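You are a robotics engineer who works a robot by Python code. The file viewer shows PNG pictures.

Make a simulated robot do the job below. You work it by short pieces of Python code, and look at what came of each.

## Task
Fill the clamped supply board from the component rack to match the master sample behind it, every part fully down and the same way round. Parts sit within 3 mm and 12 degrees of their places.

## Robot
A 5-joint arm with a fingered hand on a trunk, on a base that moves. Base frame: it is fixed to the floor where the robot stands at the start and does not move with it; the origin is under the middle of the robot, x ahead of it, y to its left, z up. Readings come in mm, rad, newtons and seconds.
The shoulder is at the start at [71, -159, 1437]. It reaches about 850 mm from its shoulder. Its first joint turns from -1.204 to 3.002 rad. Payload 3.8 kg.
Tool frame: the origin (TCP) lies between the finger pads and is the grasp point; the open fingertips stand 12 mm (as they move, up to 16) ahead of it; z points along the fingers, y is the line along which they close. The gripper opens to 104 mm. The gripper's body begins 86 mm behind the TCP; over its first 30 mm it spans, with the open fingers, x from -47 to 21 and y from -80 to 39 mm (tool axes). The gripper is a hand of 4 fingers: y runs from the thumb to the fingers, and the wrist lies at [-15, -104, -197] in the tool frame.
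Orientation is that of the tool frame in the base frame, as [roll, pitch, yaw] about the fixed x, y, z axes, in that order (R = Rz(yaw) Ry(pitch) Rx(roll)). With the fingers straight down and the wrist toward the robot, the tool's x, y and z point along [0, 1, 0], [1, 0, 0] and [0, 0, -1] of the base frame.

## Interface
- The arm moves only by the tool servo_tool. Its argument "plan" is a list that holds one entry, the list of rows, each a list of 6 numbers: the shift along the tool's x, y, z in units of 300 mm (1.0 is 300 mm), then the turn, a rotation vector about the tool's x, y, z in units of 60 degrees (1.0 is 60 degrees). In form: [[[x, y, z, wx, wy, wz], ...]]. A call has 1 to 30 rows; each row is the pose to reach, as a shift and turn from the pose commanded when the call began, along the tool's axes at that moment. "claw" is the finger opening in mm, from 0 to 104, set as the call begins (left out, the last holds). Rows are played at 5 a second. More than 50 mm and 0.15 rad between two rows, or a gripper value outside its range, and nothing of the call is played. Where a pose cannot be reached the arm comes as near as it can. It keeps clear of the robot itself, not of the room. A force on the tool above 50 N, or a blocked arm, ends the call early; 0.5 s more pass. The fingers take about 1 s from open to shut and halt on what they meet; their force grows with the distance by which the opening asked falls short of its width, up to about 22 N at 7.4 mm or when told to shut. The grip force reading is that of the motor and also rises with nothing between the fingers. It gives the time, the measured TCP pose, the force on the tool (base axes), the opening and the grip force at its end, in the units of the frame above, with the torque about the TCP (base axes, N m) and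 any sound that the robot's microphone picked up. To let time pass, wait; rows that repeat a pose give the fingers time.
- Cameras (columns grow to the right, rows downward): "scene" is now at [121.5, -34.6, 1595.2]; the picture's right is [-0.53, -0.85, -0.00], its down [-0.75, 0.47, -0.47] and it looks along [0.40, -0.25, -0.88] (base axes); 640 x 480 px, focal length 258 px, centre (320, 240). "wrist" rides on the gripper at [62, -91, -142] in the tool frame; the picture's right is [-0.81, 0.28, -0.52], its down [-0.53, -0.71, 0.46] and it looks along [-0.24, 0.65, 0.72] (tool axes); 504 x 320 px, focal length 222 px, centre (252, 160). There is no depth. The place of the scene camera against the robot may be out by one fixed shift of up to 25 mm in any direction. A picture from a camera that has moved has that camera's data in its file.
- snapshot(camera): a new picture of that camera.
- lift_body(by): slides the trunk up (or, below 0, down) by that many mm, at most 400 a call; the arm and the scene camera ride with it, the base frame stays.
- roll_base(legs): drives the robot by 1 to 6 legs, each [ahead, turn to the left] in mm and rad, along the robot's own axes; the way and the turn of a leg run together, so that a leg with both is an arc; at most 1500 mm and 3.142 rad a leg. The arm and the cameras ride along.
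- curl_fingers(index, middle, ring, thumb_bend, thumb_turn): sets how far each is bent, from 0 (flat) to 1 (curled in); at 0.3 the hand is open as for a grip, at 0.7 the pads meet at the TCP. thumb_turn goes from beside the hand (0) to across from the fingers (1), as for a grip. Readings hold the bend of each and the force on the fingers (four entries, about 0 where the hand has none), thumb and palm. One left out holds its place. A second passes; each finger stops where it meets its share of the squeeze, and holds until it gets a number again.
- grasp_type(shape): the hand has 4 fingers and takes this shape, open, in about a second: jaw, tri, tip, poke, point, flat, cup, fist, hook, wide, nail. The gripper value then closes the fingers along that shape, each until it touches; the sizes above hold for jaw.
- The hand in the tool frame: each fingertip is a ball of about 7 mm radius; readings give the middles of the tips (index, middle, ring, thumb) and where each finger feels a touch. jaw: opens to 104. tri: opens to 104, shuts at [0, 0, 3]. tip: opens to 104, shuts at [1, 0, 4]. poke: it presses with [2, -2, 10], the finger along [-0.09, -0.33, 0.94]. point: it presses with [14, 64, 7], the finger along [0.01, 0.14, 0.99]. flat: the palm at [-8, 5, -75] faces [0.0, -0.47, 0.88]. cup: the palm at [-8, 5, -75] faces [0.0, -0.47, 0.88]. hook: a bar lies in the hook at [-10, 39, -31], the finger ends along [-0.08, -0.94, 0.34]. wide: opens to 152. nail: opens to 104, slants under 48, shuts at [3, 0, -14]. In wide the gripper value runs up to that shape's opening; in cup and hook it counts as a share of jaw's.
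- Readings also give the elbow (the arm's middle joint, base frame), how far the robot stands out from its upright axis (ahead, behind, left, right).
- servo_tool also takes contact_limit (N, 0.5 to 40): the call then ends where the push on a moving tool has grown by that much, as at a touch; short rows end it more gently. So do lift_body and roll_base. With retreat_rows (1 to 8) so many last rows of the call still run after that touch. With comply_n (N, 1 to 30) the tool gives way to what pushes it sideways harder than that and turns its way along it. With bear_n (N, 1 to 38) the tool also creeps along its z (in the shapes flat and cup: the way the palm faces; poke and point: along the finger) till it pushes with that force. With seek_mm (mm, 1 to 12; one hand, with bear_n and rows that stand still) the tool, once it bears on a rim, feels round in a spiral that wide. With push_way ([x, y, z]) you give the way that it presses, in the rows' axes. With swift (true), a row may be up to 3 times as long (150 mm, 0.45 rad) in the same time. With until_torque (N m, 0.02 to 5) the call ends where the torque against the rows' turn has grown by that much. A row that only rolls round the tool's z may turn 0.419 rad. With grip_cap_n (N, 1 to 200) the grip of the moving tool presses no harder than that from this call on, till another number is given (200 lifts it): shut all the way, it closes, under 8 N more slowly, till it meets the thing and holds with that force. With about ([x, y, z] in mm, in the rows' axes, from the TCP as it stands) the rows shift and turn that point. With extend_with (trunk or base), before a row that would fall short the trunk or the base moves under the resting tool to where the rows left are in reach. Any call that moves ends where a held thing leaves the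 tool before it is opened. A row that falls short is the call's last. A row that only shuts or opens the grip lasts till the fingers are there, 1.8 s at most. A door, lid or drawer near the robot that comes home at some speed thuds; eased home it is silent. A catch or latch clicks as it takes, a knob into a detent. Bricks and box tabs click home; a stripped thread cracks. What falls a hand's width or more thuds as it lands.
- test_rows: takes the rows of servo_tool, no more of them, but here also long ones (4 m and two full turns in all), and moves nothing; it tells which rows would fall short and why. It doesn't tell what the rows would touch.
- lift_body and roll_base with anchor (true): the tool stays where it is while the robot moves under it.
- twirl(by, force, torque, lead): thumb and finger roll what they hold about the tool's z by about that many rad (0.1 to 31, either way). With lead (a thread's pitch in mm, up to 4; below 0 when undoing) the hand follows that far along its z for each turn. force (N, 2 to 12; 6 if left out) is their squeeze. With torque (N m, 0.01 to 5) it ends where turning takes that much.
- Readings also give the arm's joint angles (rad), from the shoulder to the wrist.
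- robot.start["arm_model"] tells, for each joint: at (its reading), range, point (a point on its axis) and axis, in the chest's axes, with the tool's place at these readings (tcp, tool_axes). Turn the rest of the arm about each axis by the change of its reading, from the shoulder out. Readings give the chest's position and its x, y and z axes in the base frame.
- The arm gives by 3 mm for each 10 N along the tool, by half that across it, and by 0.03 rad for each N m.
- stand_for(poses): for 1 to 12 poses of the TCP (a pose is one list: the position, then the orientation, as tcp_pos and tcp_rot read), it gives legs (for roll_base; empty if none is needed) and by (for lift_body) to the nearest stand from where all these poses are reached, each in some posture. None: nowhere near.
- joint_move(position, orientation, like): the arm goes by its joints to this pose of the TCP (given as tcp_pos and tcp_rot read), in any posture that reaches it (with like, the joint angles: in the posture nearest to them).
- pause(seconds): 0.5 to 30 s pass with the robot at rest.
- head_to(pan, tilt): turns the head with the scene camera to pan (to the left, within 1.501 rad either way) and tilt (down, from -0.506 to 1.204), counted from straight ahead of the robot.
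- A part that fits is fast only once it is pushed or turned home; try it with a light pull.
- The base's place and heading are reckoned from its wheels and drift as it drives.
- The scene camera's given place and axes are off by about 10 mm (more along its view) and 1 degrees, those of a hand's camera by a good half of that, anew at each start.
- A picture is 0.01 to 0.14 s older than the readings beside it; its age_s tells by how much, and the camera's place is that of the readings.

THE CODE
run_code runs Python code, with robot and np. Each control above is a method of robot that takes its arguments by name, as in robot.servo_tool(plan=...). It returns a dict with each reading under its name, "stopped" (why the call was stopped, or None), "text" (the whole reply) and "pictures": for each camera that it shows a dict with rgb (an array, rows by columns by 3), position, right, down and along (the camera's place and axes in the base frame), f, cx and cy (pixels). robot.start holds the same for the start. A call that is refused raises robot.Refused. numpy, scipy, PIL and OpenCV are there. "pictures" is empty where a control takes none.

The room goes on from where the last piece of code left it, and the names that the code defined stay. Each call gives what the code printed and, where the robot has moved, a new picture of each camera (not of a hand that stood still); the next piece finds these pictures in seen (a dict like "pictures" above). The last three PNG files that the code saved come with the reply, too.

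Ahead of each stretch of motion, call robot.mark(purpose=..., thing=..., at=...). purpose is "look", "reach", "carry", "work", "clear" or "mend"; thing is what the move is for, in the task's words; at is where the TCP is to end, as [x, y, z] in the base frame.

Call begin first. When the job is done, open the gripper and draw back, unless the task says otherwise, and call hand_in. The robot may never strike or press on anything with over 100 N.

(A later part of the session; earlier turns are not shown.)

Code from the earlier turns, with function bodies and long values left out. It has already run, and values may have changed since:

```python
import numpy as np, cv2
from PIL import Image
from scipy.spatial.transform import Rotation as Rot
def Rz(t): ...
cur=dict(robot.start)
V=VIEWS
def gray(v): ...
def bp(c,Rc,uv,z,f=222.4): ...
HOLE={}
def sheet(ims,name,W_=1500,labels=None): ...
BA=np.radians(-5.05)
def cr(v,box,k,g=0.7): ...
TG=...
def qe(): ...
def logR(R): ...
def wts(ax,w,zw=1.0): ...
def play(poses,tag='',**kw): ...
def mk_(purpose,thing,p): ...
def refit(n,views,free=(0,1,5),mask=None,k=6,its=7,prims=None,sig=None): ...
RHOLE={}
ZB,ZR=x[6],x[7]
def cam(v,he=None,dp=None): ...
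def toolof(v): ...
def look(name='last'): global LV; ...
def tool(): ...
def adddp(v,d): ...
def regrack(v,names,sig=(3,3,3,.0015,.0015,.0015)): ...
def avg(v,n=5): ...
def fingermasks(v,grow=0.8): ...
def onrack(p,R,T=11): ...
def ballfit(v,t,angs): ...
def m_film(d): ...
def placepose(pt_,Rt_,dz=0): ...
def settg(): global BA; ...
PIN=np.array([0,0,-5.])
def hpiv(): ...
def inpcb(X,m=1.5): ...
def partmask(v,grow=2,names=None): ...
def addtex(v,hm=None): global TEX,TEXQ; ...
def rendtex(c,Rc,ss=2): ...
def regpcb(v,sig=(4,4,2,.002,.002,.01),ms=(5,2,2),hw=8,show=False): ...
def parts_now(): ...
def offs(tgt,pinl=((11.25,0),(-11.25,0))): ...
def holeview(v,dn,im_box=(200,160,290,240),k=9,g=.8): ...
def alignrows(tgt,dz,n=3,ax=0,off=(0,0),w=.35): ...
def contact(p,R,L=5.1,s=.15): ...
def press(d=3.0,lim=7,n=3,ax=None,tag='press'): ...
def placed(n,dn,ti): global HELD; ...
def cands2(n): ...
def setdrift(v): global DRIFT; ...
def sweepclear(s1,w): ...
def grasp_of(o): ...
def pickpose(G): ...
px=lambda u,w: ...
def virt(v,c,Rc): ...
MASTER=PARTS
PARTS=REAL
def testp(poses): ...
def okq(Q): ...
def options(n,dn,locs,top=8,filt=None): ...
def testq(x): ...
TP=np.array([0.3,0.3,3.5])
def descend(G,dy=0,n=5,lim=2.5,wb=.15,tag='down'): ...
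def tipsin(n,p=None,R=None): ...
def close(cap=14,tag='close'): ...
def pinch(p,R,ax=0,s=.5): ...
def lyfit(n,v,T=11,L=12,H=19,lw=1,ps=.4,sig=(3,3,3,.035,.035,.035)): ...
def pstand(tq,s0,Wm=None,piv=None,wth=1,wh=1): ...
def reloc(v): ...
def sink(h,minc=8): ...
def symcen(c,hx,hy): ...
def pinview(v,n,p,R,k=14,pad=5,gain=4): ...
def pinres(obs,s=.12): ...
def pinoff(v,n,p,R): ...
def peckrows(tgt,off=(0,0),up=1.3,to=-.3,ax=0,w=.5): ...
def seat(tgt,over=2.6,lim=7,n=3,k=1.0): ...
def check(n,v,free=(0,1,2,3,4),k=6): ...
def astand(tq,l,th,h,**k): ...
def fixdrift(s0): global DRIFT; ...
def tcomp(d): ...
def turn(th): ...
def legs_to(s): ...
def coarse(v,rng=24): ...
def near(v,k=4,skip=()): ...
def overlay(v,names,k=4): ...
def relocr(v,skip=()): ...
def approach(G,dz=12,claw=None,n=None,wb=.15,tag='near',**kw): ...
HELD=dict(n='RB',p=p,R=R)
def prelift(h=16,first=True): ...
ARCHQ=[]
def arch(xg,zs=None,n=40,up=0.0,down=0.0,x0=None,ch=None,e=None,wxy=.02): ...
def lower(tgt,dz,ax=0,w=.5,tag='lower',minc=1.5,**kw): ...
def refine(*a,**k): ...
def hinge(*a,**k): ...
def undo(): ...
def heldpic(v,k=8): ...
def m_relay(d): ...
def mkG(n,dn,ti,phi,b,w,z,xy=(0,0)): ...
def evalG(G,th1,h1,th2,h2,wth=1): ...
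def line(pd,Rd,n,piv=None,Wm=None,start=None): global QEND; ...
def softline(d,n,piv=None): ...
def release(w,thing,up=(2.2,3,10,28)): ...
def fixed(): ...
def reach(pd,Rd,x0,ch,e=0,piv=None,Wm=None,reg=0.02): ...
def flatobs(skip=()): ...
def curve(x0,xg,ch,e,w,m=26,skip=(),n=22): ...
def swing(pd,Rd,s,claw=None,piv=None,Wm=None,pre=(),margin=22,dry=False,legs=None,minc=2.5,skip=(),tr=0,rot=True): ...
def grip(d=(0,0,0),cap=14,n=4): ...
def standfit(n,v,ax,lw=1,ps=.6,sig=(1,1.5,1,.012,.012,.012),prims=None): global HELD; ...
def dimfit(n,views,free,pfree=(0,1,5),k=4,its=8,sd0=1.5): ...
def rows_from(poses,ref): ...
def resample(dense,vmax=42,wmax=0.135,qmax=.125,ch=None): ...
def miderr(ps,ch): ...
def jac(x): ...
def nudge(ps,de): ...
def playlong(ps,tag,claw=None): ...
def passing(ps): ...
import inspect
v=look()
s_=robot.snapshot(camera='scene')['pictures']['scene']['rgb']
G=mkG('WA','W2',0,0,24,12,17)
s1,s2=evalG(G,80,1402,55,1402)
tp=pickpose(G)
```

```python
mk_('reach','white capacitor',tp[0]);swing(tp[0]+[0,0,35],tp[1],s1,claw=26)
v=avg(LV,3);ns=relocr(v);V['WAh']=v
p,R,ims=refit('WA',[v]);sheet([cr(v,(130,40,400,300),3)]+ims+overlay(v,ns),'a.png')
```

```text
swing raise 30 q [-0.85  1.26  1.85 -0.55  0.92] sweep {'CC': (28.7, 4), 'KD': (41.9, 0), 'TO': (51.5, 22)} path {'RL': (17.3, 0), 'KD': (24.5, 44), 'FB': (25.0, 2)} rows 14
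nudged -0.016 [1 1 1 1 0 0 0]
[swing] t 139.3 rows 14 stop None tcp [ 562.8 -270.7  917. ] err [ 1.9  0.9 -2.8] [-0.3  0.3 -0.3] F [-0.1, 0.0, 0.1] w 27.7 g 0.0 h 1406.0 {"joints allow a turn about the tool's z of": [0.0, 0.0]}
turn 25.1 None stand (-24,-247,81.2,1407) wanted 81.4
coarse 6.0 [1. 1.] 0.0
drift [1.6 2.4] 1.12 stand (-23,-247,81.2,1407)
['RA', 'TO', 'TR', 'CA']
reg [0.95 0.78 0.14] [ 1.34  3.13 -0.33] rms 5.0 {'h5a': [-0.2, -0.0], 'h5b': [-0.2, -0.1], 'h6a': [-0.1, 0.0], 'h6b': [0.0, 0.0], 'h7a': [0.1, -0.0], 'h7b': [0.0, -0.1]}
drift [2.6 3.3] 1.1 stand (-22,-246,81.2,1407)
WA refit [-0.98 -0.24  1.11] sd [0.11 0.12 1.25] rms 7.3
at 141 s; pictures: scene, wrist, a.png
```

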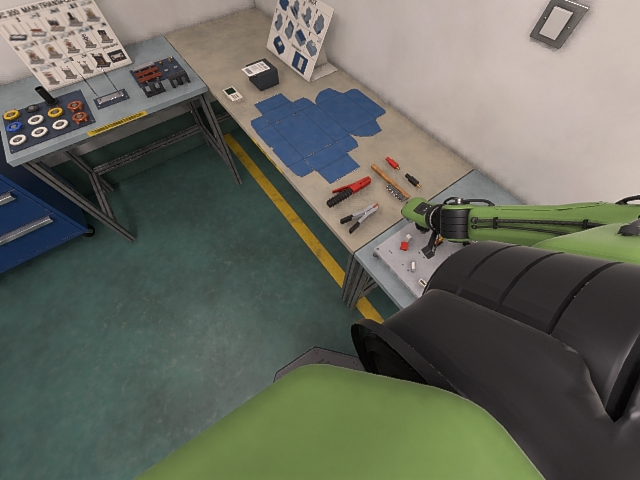

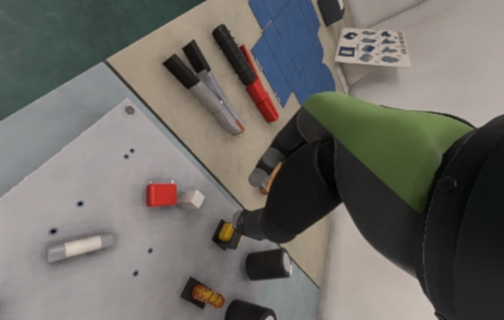

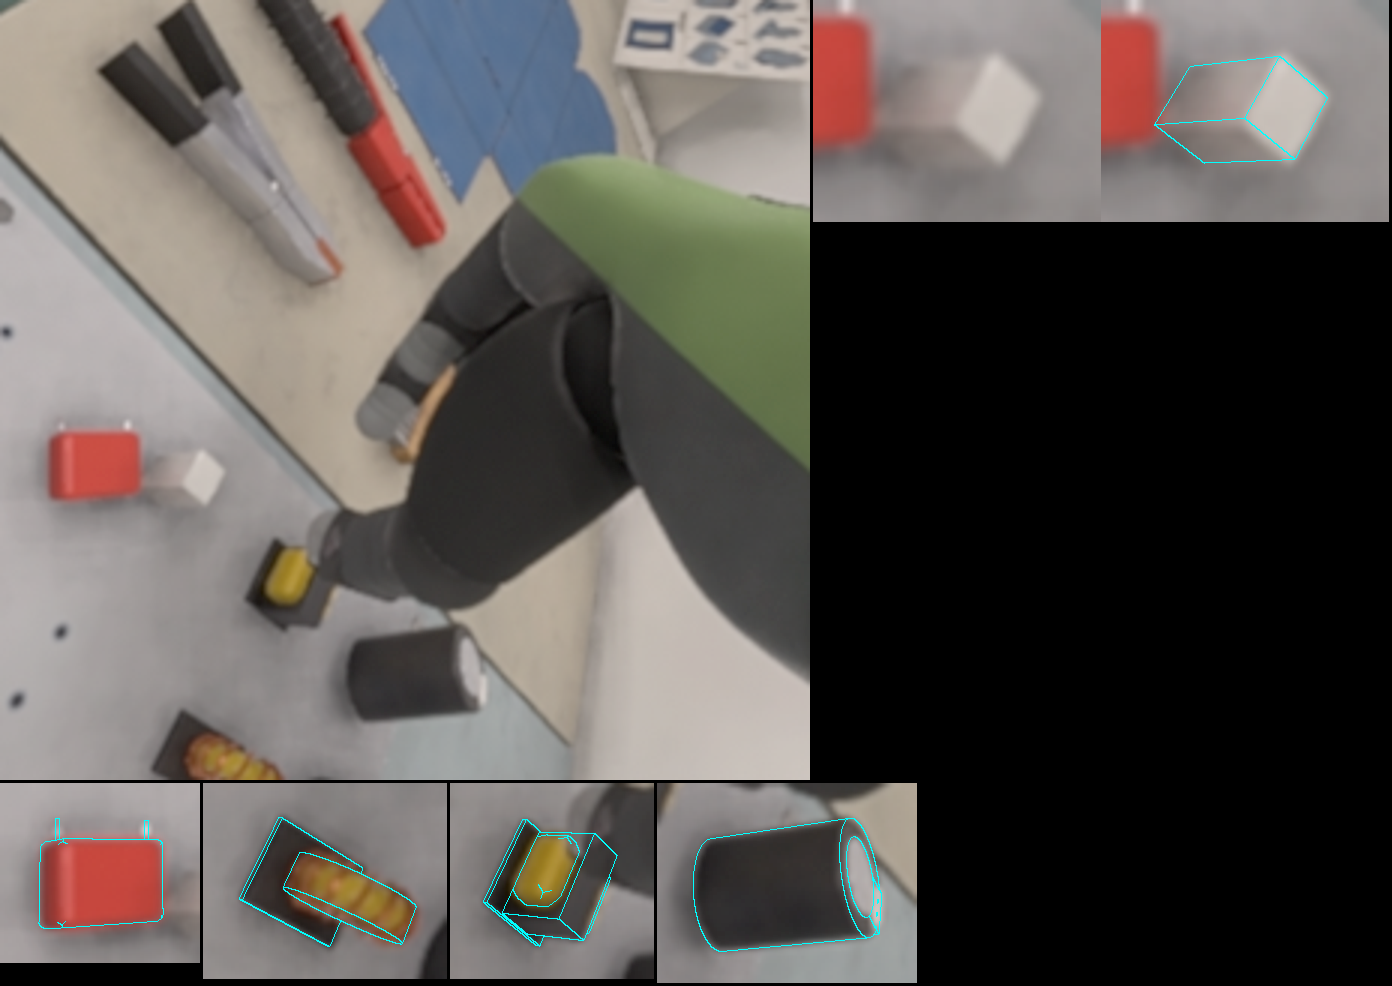

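```python
PARTS['WA'].update(p=p,R=R)
ims=dimfit('WA',['WAh','r1','r2','r3','r4','RBh','FBh','FYh'],[0,1,2],k=6);sheet(ims,'a.png');print(PARTS['WA']['p'])
```

```text
WA pose [ 1.    0.44 -0.02] d [13.7 12.6 23.7] rms 7.2
[517.72 -20.8  826.13]
at 141 s; pictures: a.png
```

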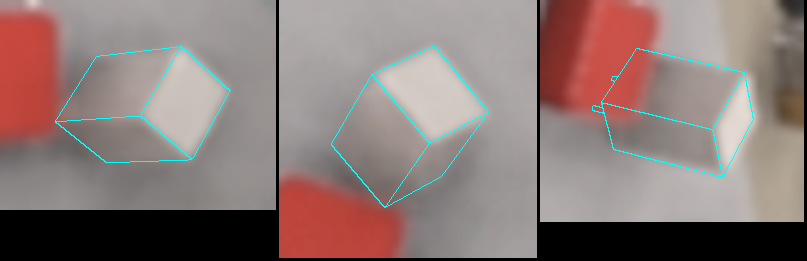

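```python
PARTS['WA']['d']=np.array([13.2,12.1,24.]);G=mkG('WA','W2',0,0,24,12,17);tp=pickpose(G)
s=pstand(tp,(81.2,1407),wth=300)
approach(G,dz=13);v=avg(LV,3);regrack(v,near(v));setdrift(v);p,R,ims=refit('WA',[v]);tipsin('WA');V['WAd']=v
sheet([cr(v,(180,110,330,260),5)]+ims,'a.png')
```

```text
stand (-22,-246,81.2,1395) [-0.63  0.89  1.64 -0.43  0.53] [ 0. -0. -0.]
left over [ 0.   0.2 -0. ] {'WA': (8.0, 4), 'RA': (15.7, 4), 'rack': (22.6, 4)}
[near] t 142.9 rows 5 stop None tcp [516.6 -19.5 859.4] err [ 0.1  1.5 -0.1] [-0.3 -0.5 -0.2] F [0.0, -0.5, -0.8] w 27.7 g 0.1 h 1406.8 {"joints allow a turn about the tool's z of": [0.0, 0.0]}
reg [-0.26  0.45  0.47] [-1.01  4.4  -1.62] rms 5.3 {'h5a': [-0.2, 0.0], 'h5b': [-0.1, -0.0], 'h6a': [-0.1, -0.0], 'h6b': [-0.0, -0.0], 'h7a': [-0.0, -0.0], 'h7b': [0.0, -0.0]}
drift [2.8 4.9] 0.99 stand (-22,-244,81.1,1407)
WA refit [ 0.87 -0.01 -2.06] sd [0.19 0.16 1.15] rms 7.0
tips in part [[22.2, -0.2, 30.1], [-18.4, 0.7, 30.4]] above rack [np.float64(30.1), np.float64(30.5)] [0.0, 0.1, 0.0, 0.1, 0.0, 0.0]
at 143 s; pictures: scene, wrist, a.png
```

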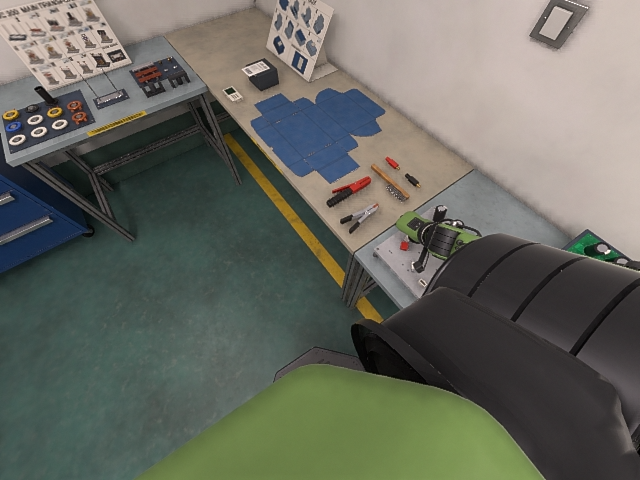

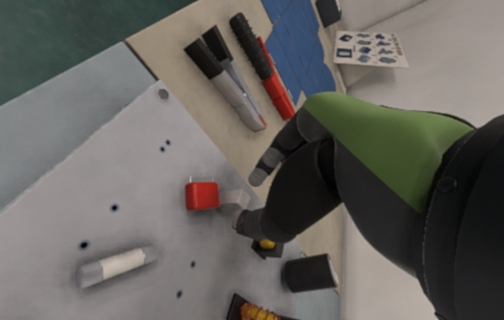

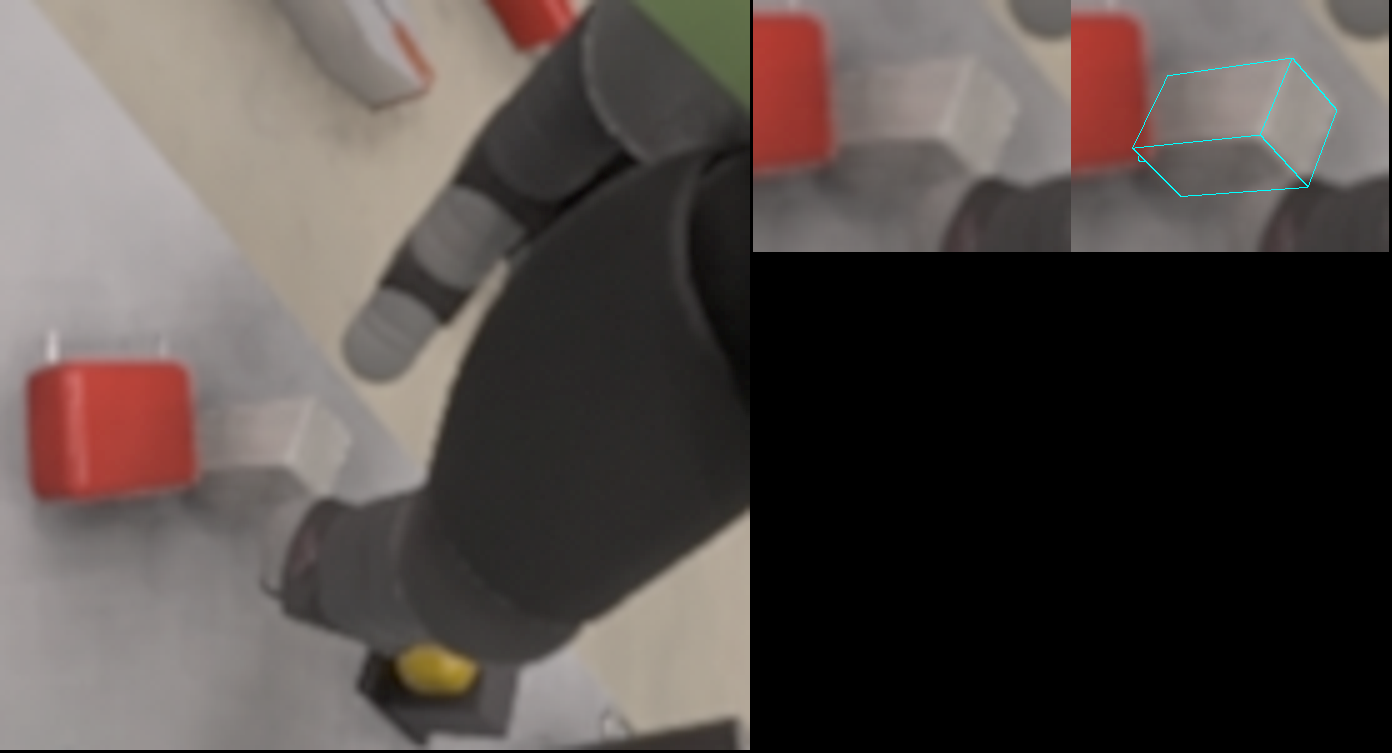

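```python
PARTS['WA']['p'][0]+=0.2
r=descend(G,n=3);assert r['stopped'] is None;tipsin('WA')
grip();v=avg(LV,4);V['WAg']=v;im=standfit('WA',v,0);sheet([cr(v,(180,110,330,260),5),im],'a.png')
```

```text
turn left over (tool axes) [-0.  -0.2  0. ] {'WA': (5.7, 0), 'RA': (7.0, 2), 'rack': (9.6, 2)}
[down] t 143.9 rows 3 stop None tcp [516.8 -21.  847. ] err [0.1 0.  0.6] [0.3 0.2 0.1] F [-0.4, -0.1, 0.5] w 27.7 g 0.1 h 1406.8 {"joints allow a turn about the tool's z of": [0.0, 0.0]}
tips in part [[20.6, -0.7, 18.1], [-20.0, -0.1, 18.0]] above rack [np.float64(18.1), np.float64(18.0)] [0.0, 0.1, 0.0, 0.1, 0.0, 0.0]
[close] t 145.8 rows 4 stop None tcp [517.4 -19.7 846.8] err [ 0.6  1.3 -0.3] [ 0.1 -0.1 -0. ] F [0.7, 1.4, 1.7] w 10.7 g 14.0 h 1406.7 {'mean force': [1.28, 1.14, 2.11], 'touch': [[2.3, 5.6, 3.9], None, None, [-0.2, -7.6, 1.7]], "joints allow a turn about the tool's z of": [0.0, 0.0]}
[13.0, 0.1, 0.1, 0.0, 11.7, 0.1] [[3.1, 10.4, 4.6], [-1.6, -12.5, 2.5]]
WA infit [-1.32  2.05  0.13 -0.56 -0.42 -0.76] sd [0.19 0.25 0.33 0.54 0.54 0.59] rms 7.4
height, pinch [ 0.85 -1.17]
tips in part [[10.7, 2.7, 14.8], [-12.3, -0.5, 18.5]] above rack [np.float64(15.3), np.float64(19.0)] [13.0, 0.1, 0.1, 0.0, 11.7, 0.1]
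at 146 s; pictures: scene, wrist, a.png
```

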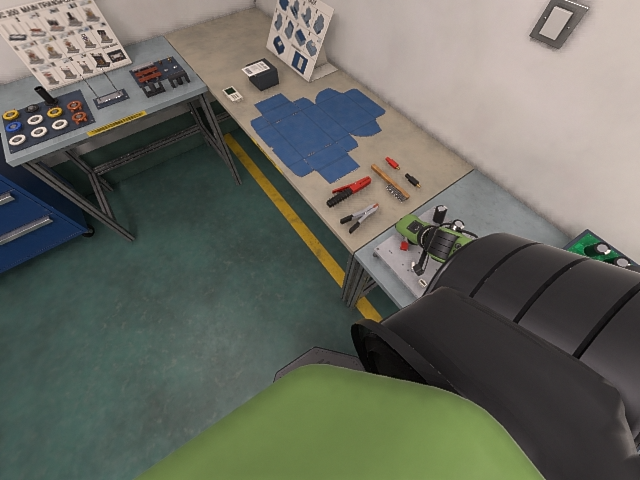

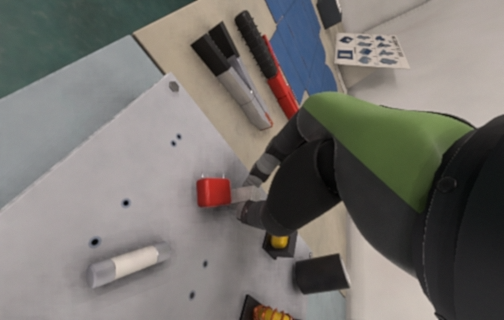

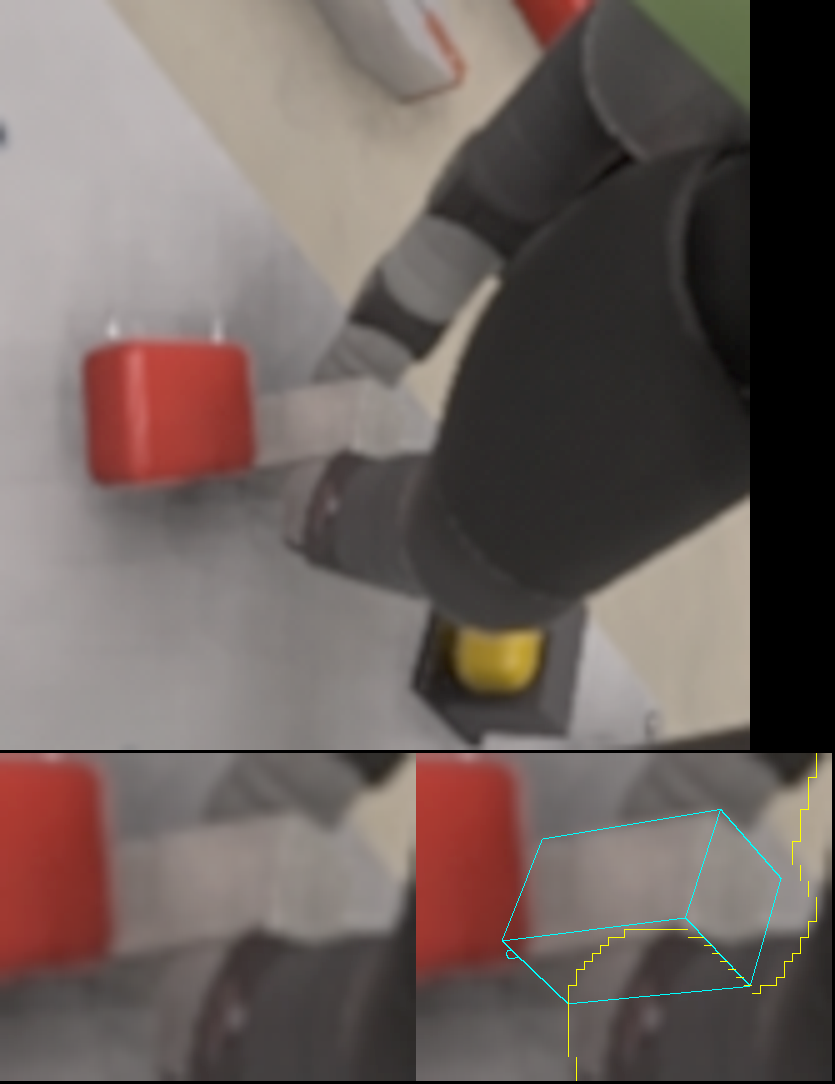

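```python
tgt=TG['W2'][0];mk_('carry','white capacitor',placepose(*tgt)[0])
pt,Rt=tool();r=play(line(pt+[0,0,30],Rt,[.12,.35,.75,1],Wm=wts(Rt[:,1],.3)),'liftoff',contact_limit=8);v=avg(LV,5);V['WAl']=v
print(cur['finger forces']);im0=heldpic(v,8);im=refine(v,s=.8,ax=0);sheet([cr(v,(180,130,300,240),7),im0,im]+pinview(v,'WA',HELD['p'],HELD['R']),'a.png')
```

```text
[liftoff] t 147.4 rows 4 stop None tcp [517.8 -21.4 876.1] err [ 0.3 -1.7 -0.7] [-0.3 -0.1 -0. ] F [0.3, -0.1, 0.1] w 10.4 g 14.3 h 1406.7 {'touch': [[3.1, 6.1, 3.7], None, None, [1.8, -8.5, 1.7]], "joints allow a turn about the tool's z of": [0.0, 0.0]}
[12.3, 0.0, 0.0, 0.0, 12.2, 0.0]
pins [(1.5, 0), (-0.2, -11.9)] WA infit [ 1.58 -0.78  0.57  1.15  2.45 -1.55] sd [0.18 0.24 0.34 0.64 0.69 0.66] rms 6.3
at 147 s; pictures: scene, wrist, a.png
```

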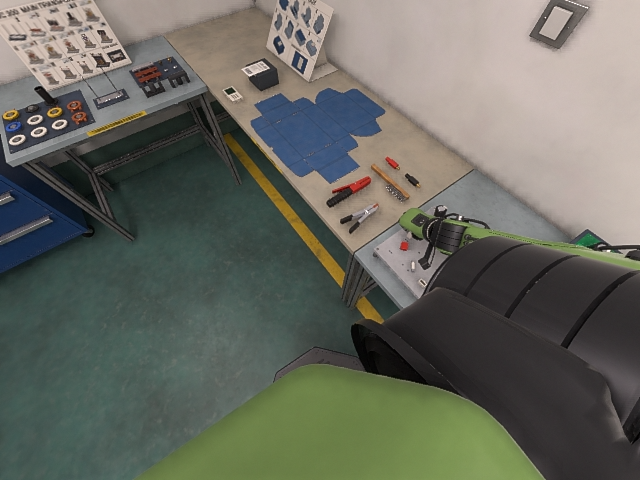

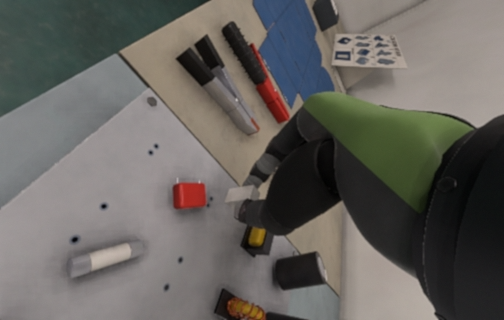

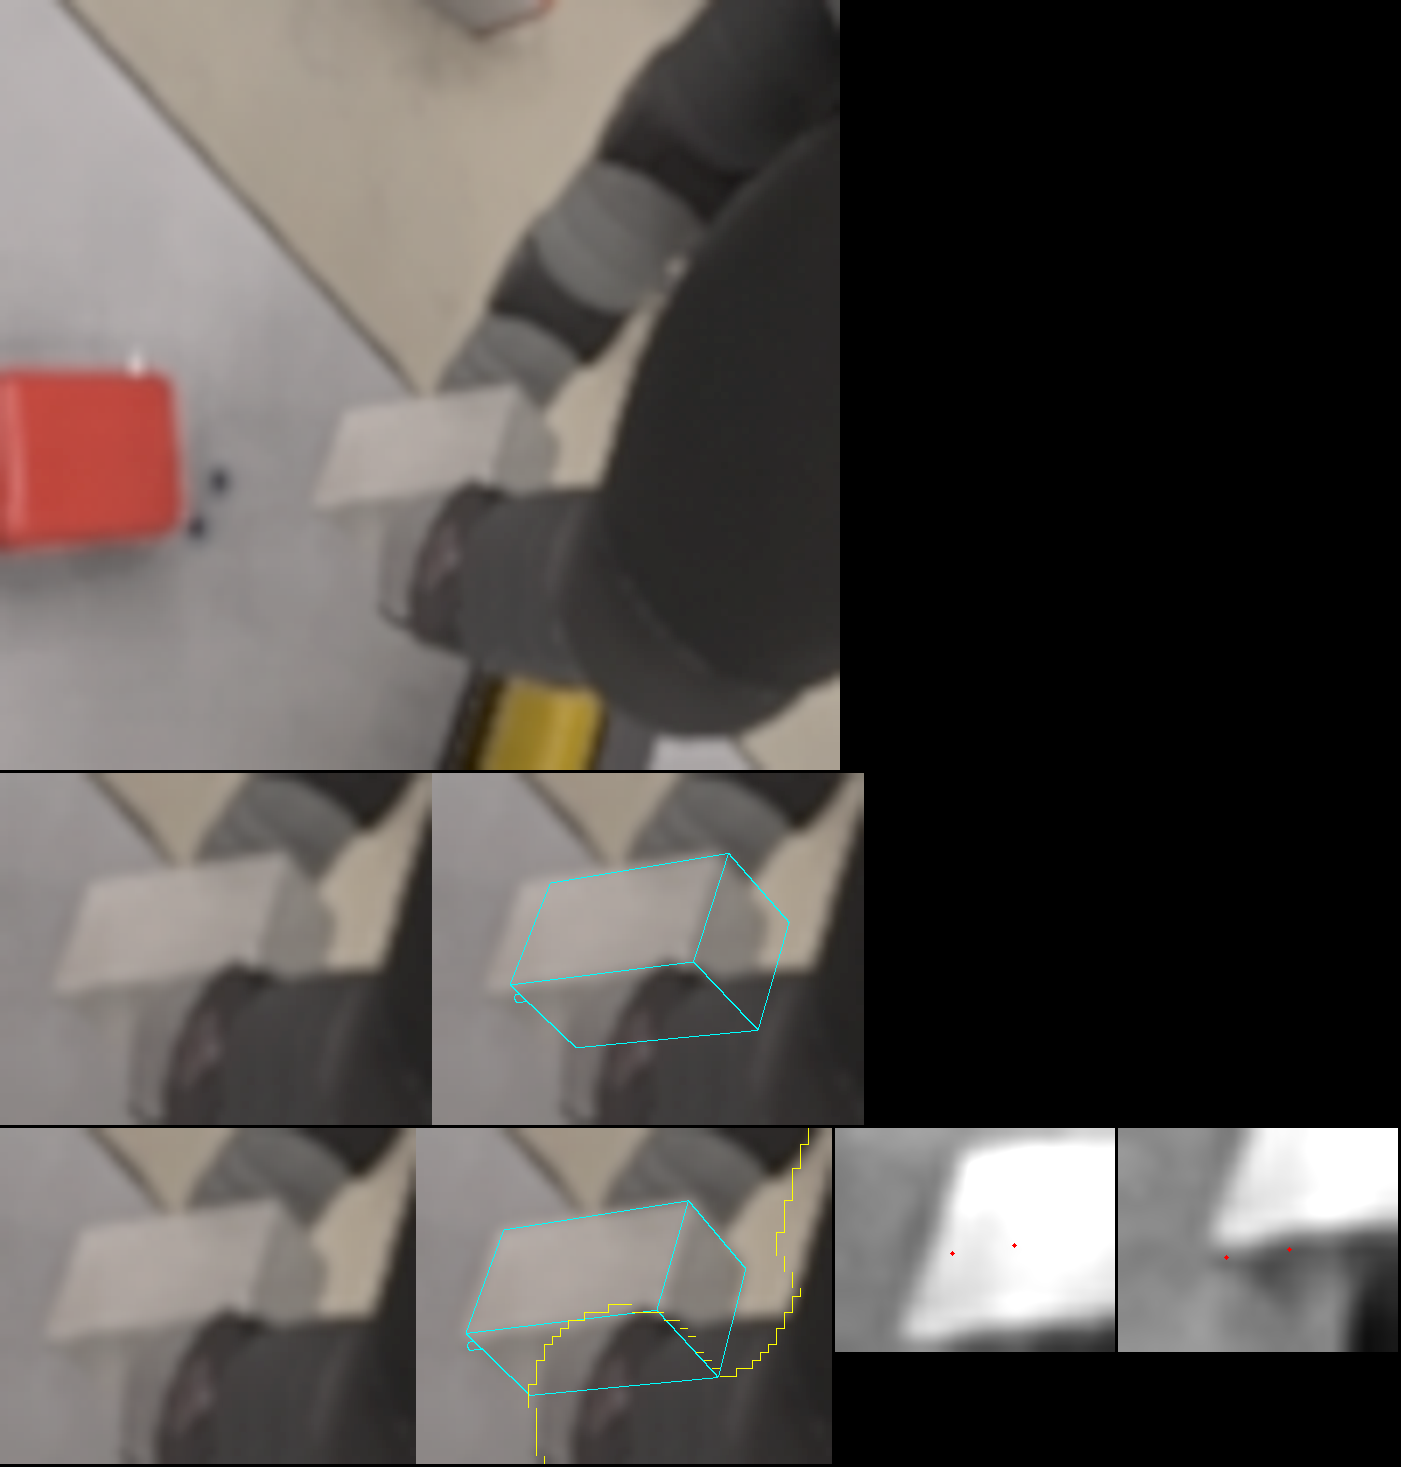

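```python
regrack(v,near(v));setdrift(v)
c,Rc=cam(v);g=gray(v)
hs=[]
for u0 in [(180+220/7,130+481/7),(180+196/7,130+527/7)]:
    x0,y0=int(u0[0])-3,int(u0[1])-3;w_=g[y0:y0+7,x0:x0+7];w_=np.clip(np.median(w_)-w_-5,0,None);yy,xx=np.mgrid[0:7,0:7]+.5
    hs.append(bp(c,Rc,np.array([x0+(w_*xx).sum()/w_.sum(),y0+(w_*yy).sum()/w_.sum()]),ZR))
print(np.round(hs,2),np.mean(hs,0),PARTS['WA']['p'])
RHOLE['h8a'],RHOLE['h8b']=hs
print(cur['fingertips'])
im=refine(v,s=1.2,ax=0,use_pins=False,sr=.03);im=refine(v,s=1.2,ax=0,use_pins=False,sr=.03)
print('HELD',HELD['p'].round(2),np.degrees(logR(G['Rg']@HELD['R'])).round(1),'tips in part',[(HELD['R'].T@(np.array(cur['fingertips'][i])+[0,1.3,0]-HELD['p'])).round(1) for i in(0,3)])
sheet([im],'a.png')
```

```text
reg [-0.44 -0.36 -0.06] [-0.34  2.18  0.88] rms 5.0 {'h5a': [-0.1, -0.0], 'h5b': [-0.1, -0.1], 'h6a': [-0.1, -0.0], 'h6b': [0.1, 0.1], 'h7a': [-0.0, -0.1], 'h7b': [0.0, -0.1]}
drift [2.  4.4] 1.01 stand (-22,-244,81.1,1407)
[[516.78 -18.14 826.1 ]
 [516.11 -25.32 826.1 ]] [516.45 -21.73 826.1 ] [517.92 -20.8  826.13]
[[3.1, 10.4, 4.6], [-9.3, -2.7, -58.1], [-25.2, -4.6, -65.1], [0.7, -12.5, 2.5]]
pins [] WA infit [ 0.04  0.22  0.28  0.72  2.66 -1.92] sd [0.17 0.28 0.41 1.08 0.85 0.9 ] rms 6.0
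pins [] WA infit [ 0.16 -0.08 -0.2  -0.1   0.58 -0.68] sd [0.16 0.24 0.32 1.05 0.82 0.93] rms 5.9
HELD [ 9.76 -0.81 19.14] [5.3 3.5 4. ] tips in part [array([11.5,  0.5, 16.7]), array([-11.6,   1. ,  18.2])]
at 147 s; pictures: a.png
```

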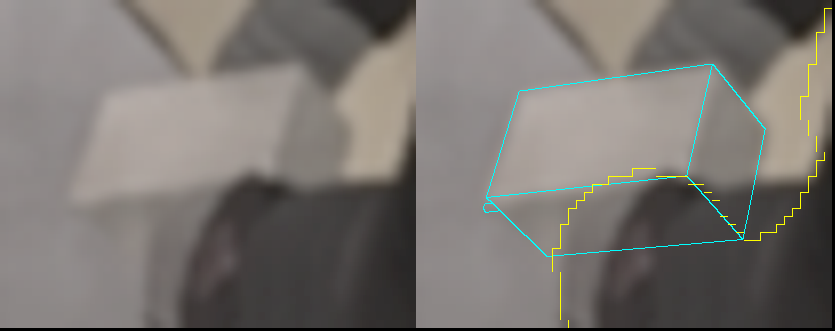

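```python
H0=dict(HELD)
for d in ([13.2,12.1,24],[13,12,25],[12.5,12.5,25],[13,13,25],[14,13,25],[12,12,24]):
    PARTS['WA']['d']=np.array(d,float);HELD.update(H0)
    for _ in range(2):im=refine(v,s=1.5,ax=0,use_pins=False,sr=.04,ps=.25)
    print('>>',d,(HELD['p']+HELD['R']@[0,0,-5]).round(2),np.degrees(logR(G['Rg']@HELD['R'])).round(1))
print(MASTER['W1'],MASTER['W2'])
```

```text
pins [] WA infit [ 0.02 -0.07 -0.22 -0.88 -0.1  -0.59] sd [0.14 0.2  0.29 1.26 0.82 0.99] rms 6.0
pins [] WA infit [-0.03  0.14  0.25 -0.26  0.36 -0.06] sd [0.16 0.2  0.32 1.31 0.85 1.01] rms 6.0
>> [13.2, 12.1, 24] [12.27 -0.8  23.49] [5.5 2.8 5.1]
pins [] WA infit [ 0.24  0.11  0.63 -0.66 -1.81  0.26] sd [0.14 0.22 0.31 1.18 0.77 1.12] rms 6.1
pins [] WA infit [-0.03  0.    0.05 -0.85 -0.74 -0.13] sd [0.14 0.22 0.3  1.17 0.79 0.99] rms 6.0
>> [13, 12, 25] [11.5  -0.44 24.73] [2.7 2.2 4.4]
pins [] WA infit [ 0.15  0.08  0.38 -0.54 -2.44 -0.76] sd [0.15 0.21 0.33 1.17 0.86 0.95] rms 6.1
pins [] WA infit [-0.03  0.12  0.07 -0.34 -0.24 -1.05] sd [0.14 0.22 0.3  1.15 0.78 1.03] rms 6.1
>> [12.5, 12.5, 25] [11.32 -0.96 24.5 ] [2.6 3.6 5.9]
pins [] WA infit [-0.1  -0.01  0.62  0.03 -1.77  0.76] sd [0.16 0.2  0.33 1.2  0.84 0.83] rms 6.2
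pins [] WA infit [-0.03  0.02  0.18 -0.41 -0.47 -0.01] sd [0.15 0.21 0.29 1.24 0.92 1.  ] rms 6.1
>> [13, 13, 25] [11.29 -0.82 24.75] [3.1 2.9 3.4]
pins [] WA infit [-0.31 -0.04  1.3  -0.63 -1.15  2.06] sd [0.16 0.2  0.31 1.26 0.8  0.84] rms 6.1
pins [] WA infit [-0.11  0.09  0.19  0.42 -0.56  0.93] sd [0.15 0.2  0.35 1.29 0.73 0.88] rms 6.0
>> [14, 13, 25] [11.22 -0.41 25.34] [3.6 2.  1.3]
pins [] WA infit [ 0.27  0.14 -0.68 -0.7  -0.67 -1.88] sd [0.15 0.2  0.3  1.14 0.84 0.97] rms 6.1
pins [] WA infit [ 0.05  0.01 -0.11 -0.28 -0.42 -0.9 ] sd [0.17 0.23 0.34 1.11 0.83 1.04] rms 6.0
>> [12, 12, 24] [12.07 -1.2  22.96] [4.2 3.9 6.8]
{'mk': <function m_white at 0x7efe424a9120>, 'd': array([12., 12., 25.]), 'p': array([ 472.49, -605.01,  800.01]), 'R': array([[ 1.  ,  0.09,  0.  ],
       [-0.09,  1.  ,  0.  ],
       [ 0.  ,  0.  ,  1.  ]])} {'mk': <function m_white at 0x7efe424a9120>, 'd': array([12., 12., 25.]), 'p': array([ 426.59, -622.05,  800.61]), 'R': array([[ 0.09, -1.  ,  0.  ],
       [ 1.  ,  0.09,  0.  ],
       [ 0.  ,  0.  ,  1.  ]])}
at 147 s; pictures: none, as the robot has not moved
```

```python
for k in ['FBg','FYg','RBg','RBl','RLg','RLl','WAg','WAl']:
    rd=V[k]['rd'];t=np.array(rd['fingertips']);print(k,rd['gripper_width'],rd['grip_force'],np.linalg.norm(t[0]-t[3]).round(1),rd['finger forces'])
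PARTS['WA'].update(d=np.array([13,12.5,25.]),p=np.r_[np.mean(hs,0)[:2],ZR],R=Rz(BA+np.pi/2))
ims=dimfit('WA',['WAh','WAd','r1','r2','r3','r4'],[0,1,2],pfree=(5,),k=6)
PARTS['WB']['d']=np.array([12.5,12.5,25.]);wb=dict(PARTS['WB']);ims+=dimfit('WB',['r1','r2','r3','r4','RLh','RBh','FBh','FYh','FYd','FBd'],[0,1,2],pfree=(0,1,2,5),k=5);sheet(ims,'a.png');print(PARTS['WB']['p'])
```

```text
FBg 24.3 6.5 38.3 [5.6, 0.0, 0.0, 0.1, 6.2, 0.1]
FYg 22.0 6.5 38.6 [5.6, 0.0, 0.0, 0.0, 7.0, 0.1]
RBg 18.2 12.3 38.7 [1.8, 0.1, 0.1, 0.0, 1.8, 0.0]
RBl 18.9 13.7 35.7 [13.8, 0.1, 0.0, 0.0, 13.7, 0.1]
RLg 27.7 14.3 41.6 [11.9, 0.0, 0.0, 0.0, 12.2, 0.0]
RLl 27.3 14.1 41.6 [12.6, 0.1, 0.1, 0.0, 12.8, 0.1]
WAg 10.7 14.0 23.5 [13.0, 0.1, 0.1, 0.0, 11.7, 0.1]
WAl 10.4 14.3 23.1 [12.3, 0.0, 0.0, 0.0, 12.2, 0.0]
WA pose [0.01] d [13.9 12.6 25.3] rms 7.0
WB pose [-0.46  0.76  1.5  -0.  ] d [13.7  8.8 25.8] rms 5.3
[ 447.78 -232.8   833.6 ]
at 147 s; pictures: a.png
```

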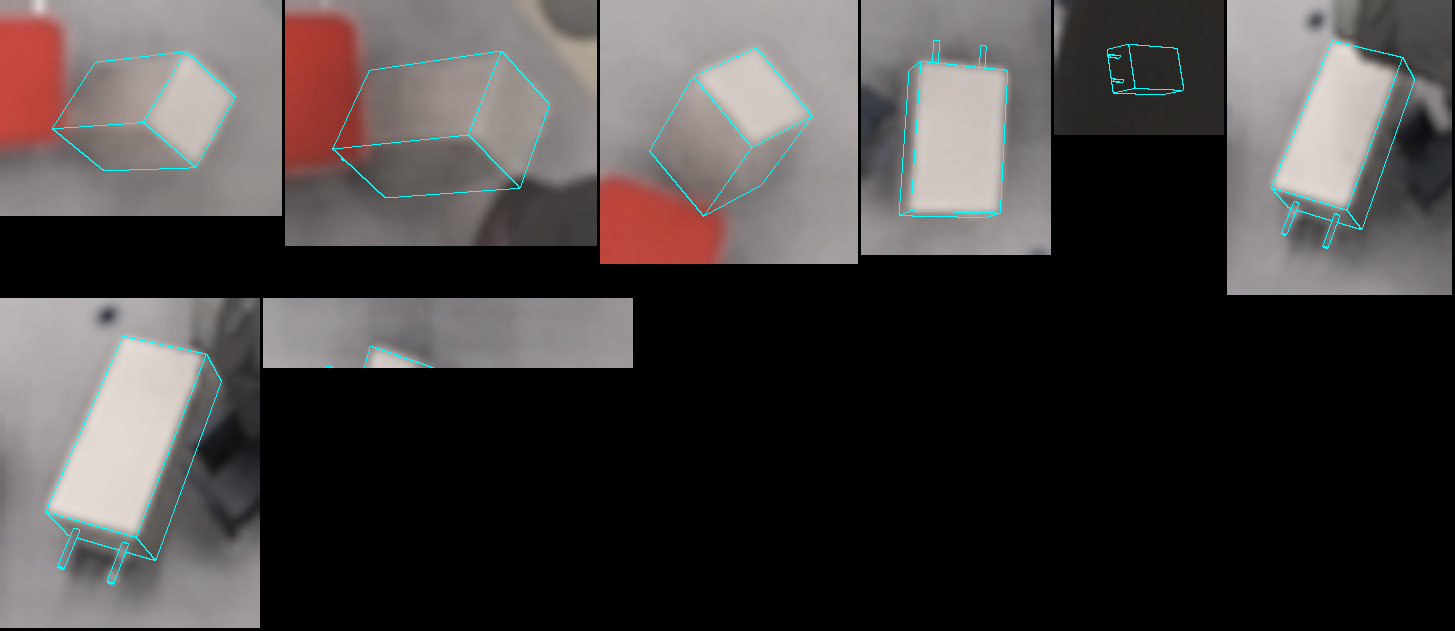

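```python
for n in('WA','WB'):PARTS[n]['d']=np.array([13.2,12.1,25.1])
PARTS['WB']['p'][2]=ZR+6.05
HELD.update(H0)
for _ in range(2):im=refine(v,s=1.5,ax=0,use_pins=False,sr=.03,ps=.25)
print((HELD['p']+HELD['R']@[0,0,-5]).round(2),np.degrees(logR(G['Rg']@HELD['R'])).round(1),PIN)
tq=placepose(*tgt,3);s2=pstand(tq,(55,1407),piv=hpiv(),wh=3)
th=placepose(*tgt,32);swing(*th,s2,piv=hpiv(),dry=True)
```

```text
pins [] WA infit [ 0.23  0.07  0.82 -1.03 -1.83  0.2 ] sd [0.15 0.21 0.31 1.06 0.78 0.87] rms 6.1
pins [] WA infit [-0.01  0.04  0.08 -0.29 -0.47  0.22] sd [0.15 0.22 0.31 1.15 0.83 0.94] rms 6.0
[11.61 -0.46 24.89] [3.  2.2 4.1] [ 0.  0. -5.]
stand (-22,-244,52.4,1418) [-0.74  0.72  0.38  1.16  0.06] [0. 0. 0.]
swing raise 30 q [-0.91  0.85  0.51  1.29  0.2 ] sweep {'KD': (32.9, 0), 'FB': (36.9, 24), 'RB': (36.9, 29)} path {'RA': (22.8, 0), 'KD': (25.4, 54), 'rack': (25.8, 12)} rows 17
at 147 s; pictures: none, as the robot has not moved
```

```python
for h in (1407,1390,1375):s2=pstand(tq,(52,h),piv=hpiv(),wh=100)
```

```text
stand (-22,-244,44.1,1407) [-0.84  0.84  0.76  0.93  0.08] [0. 0. 0.]
stand (-22,-244,38.6,1390) [-0.89  0.94  0.95  0.82  0.1 ] [0. 0. 0.]
stand (-22,-244,34.5,1375) [-0.91  1.01  1.07  0.75  0.13] [0. 0. 0.]
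at 147 s; pictures: none, as the robot has not moved
```

```python
s2=pstand(tq,(52,1407),piv=hpiv(),wh=100);swing(*th,s2,piv=hpiv())
v=avg(LV,4);reloc(v);V['WAp0']=v;offs(tgt,((3.75,0),(-3.75,0)));print(cur['finger forces'],cur['fingertips'])
sheet([holeview(v,'W2',(150,130,300,260),6),heldpic(v)],'a.png')
```

```text
stand (-22,-244,44.1,1407) [-0.84  0.84  0.76  0.93  0.08] [0. 0. 0.]
swing raise 75 q [-1.05  1.1   0.76  1.3   0.34] sweep {'KD': (33.0, 3), 'CC': (42.5, 0), 'CD': (52.5, 0)} path {'RA': (21.5, 0), 'rack': (25.0, 0), 'KD': (30.8, 55)} rows 15
[swing] t 148.8 rows 15 stop None tcp [524.8 -78.1 882.1] err [-46.2 197.7 -45.7] [ -6.3  -5.  -17.3] F [-0.2, 0.3, 0.0] w 10.4 g 13.9 h 1406.7 {'touch': [[2.8, 5.6, 3.5], None, None, [2.0, -8.1, 2.8]], 'out of reach, approached as far as the arm can': "row 6 (row 6: the arm can't take that pose from this posture; short by 12.0 mm and 0.035 rad)", "joints allow a turn about the tool's z of": [0.0, 0.0]}
Traceback (most recent call last):
  File "code130", line 1, in <module>
    s2=pstand(tq,(52,1407),piv=hpiv(),wh=100);swing(*th,s2,piv=hpiv())
                                              ~~~~~^^^^^^^^^^^^^^^^^^^
AssertionError: time_s: 148.8
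tcp_pos: [520.6, -92.5, 881.1]
tcp_rot: [3.105, 0.242, -2.795]
contact_force: [-0.2, 0.3, 0.0]
ft_torque: [0.02, -0.02, 0.0]
gripper_width: 10.4
grip_force: 13.9
shape: tip
bend: [0.68, 1.0, 1.0, 0.65, 1.0]
finger forces: [12.2, 0.0, 0.0, 0.0, 12.2, 0.0]
fingertips: [[3.1, 10.4, 4.6], [-9.3, -2.7, -58.1], [-25.2, -4.6, -65.1], [2.1, -12.9, 1.7]]
touch: [[2.8, 5.6, 3.5], -, -, [2.0, -8.1, 2.8]]
joint angles: [-0.929, 1.196, 0.0, 1.456, 0.0, 0.279, 0.642]
elbow: [446.9, -343.9, 1312.7]
out of reach, approached as far as the arm can: row 6 (row 6: the arm can't take that pose from this posture; short by 12.0 mm and 0.035 rad)
joints allow a turn about the tool's z of: [0.0, 0.0]
trunk travel left (down, up): [-859.0, 81.0]
robot x, y, heading: [-30.6, -249.9, 1.4]
stands out: [288.0, 272.0, 309.0, 596.0]
chest position: [-28.9, -248.2, 1406.7]
chest axes: [[0.1724, 0.985, 0.0002], [-0.985, 0.1724, 0.0005], [0.0004, -0.0002, 1.0]]
head pan, tilt: [-0.56, 1.079]
at 149 s; pictures: scene, wrist
```

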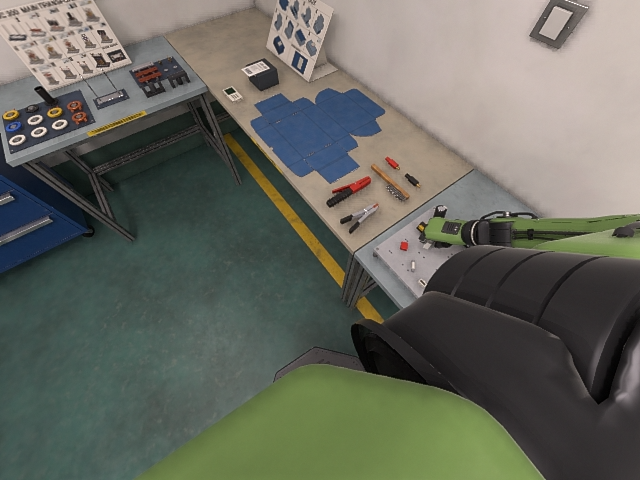

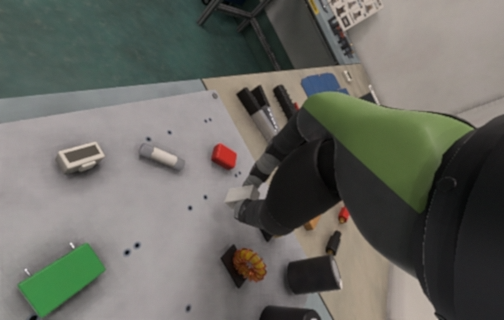

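```python
v=avg(LV,5);V['WAm']=v;ns=near(v);regrack(v,ns);setdrift(v);print(ns,qe())
print(np.round(ARCHQ[::6],2))
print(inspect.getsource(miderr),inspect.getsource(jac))
swing(*th,s2,piv=hpiv(),dry=True);print(np.round(ARCHQ[::6],2))
sheet([cr(v,(40,125,125,190),9),cr(v,(10,230,115,320),6)]+overlay(v,['CN','TB','TO','FU'],6),'a.png')
```

```text
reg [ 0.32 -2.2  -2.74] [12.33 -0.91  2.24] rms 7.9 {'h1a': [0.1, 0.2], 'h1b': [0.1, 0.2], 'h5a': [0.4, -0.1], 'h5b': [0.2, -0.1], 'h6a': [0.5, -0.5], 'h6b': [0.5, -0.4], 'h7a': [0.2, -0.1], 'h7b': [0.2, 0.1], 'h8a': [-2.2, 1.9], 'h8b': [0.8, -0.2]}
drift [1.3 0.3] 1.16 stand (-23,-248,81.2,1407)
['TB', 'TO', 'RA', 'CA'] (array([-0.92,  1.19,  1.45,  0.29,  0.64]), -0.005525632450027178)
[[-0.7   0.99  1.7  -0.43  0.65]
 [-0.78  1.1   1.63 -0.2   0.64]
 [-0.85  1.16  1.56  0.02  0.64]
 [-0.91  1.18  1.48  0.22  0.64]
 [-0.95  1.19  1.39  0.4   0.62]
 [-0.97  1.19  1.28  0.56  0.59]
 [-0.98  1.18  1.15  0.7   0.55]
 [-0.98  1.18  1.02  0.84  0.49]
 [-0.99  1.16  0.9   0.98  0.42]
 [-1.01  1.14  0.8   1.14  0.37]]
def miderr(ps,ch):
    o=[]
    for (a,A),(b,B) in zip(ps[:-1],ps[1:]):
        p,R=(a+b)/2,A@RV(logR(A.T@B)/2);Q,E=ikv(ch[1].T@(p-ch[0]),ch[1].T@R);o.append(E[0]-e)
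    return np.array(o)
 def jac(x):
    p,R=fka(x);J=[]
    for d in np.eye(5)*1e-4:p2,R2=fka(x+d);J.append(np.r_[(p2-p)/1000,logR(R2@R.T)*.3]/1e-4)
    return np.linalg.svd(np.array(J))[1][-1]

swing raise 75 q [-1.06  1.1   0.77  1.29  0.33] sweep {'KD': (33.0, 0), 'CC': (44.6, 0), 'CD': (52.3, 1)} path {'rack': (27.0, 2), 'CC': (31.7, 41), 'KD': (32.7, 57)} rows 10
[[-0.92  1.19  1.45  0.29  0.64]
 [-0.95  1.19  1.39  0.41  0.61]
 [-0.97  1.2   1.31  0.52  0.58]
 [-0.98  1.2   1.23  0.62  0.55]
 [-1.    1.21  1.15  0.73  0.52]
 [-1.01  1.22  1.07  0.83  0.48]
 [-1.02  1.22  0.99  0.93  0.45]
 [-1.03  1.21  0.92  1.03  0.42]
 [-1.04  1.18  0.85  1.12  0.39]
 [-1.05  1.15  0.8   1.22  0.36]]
at 149 s; pictures: a.png
```

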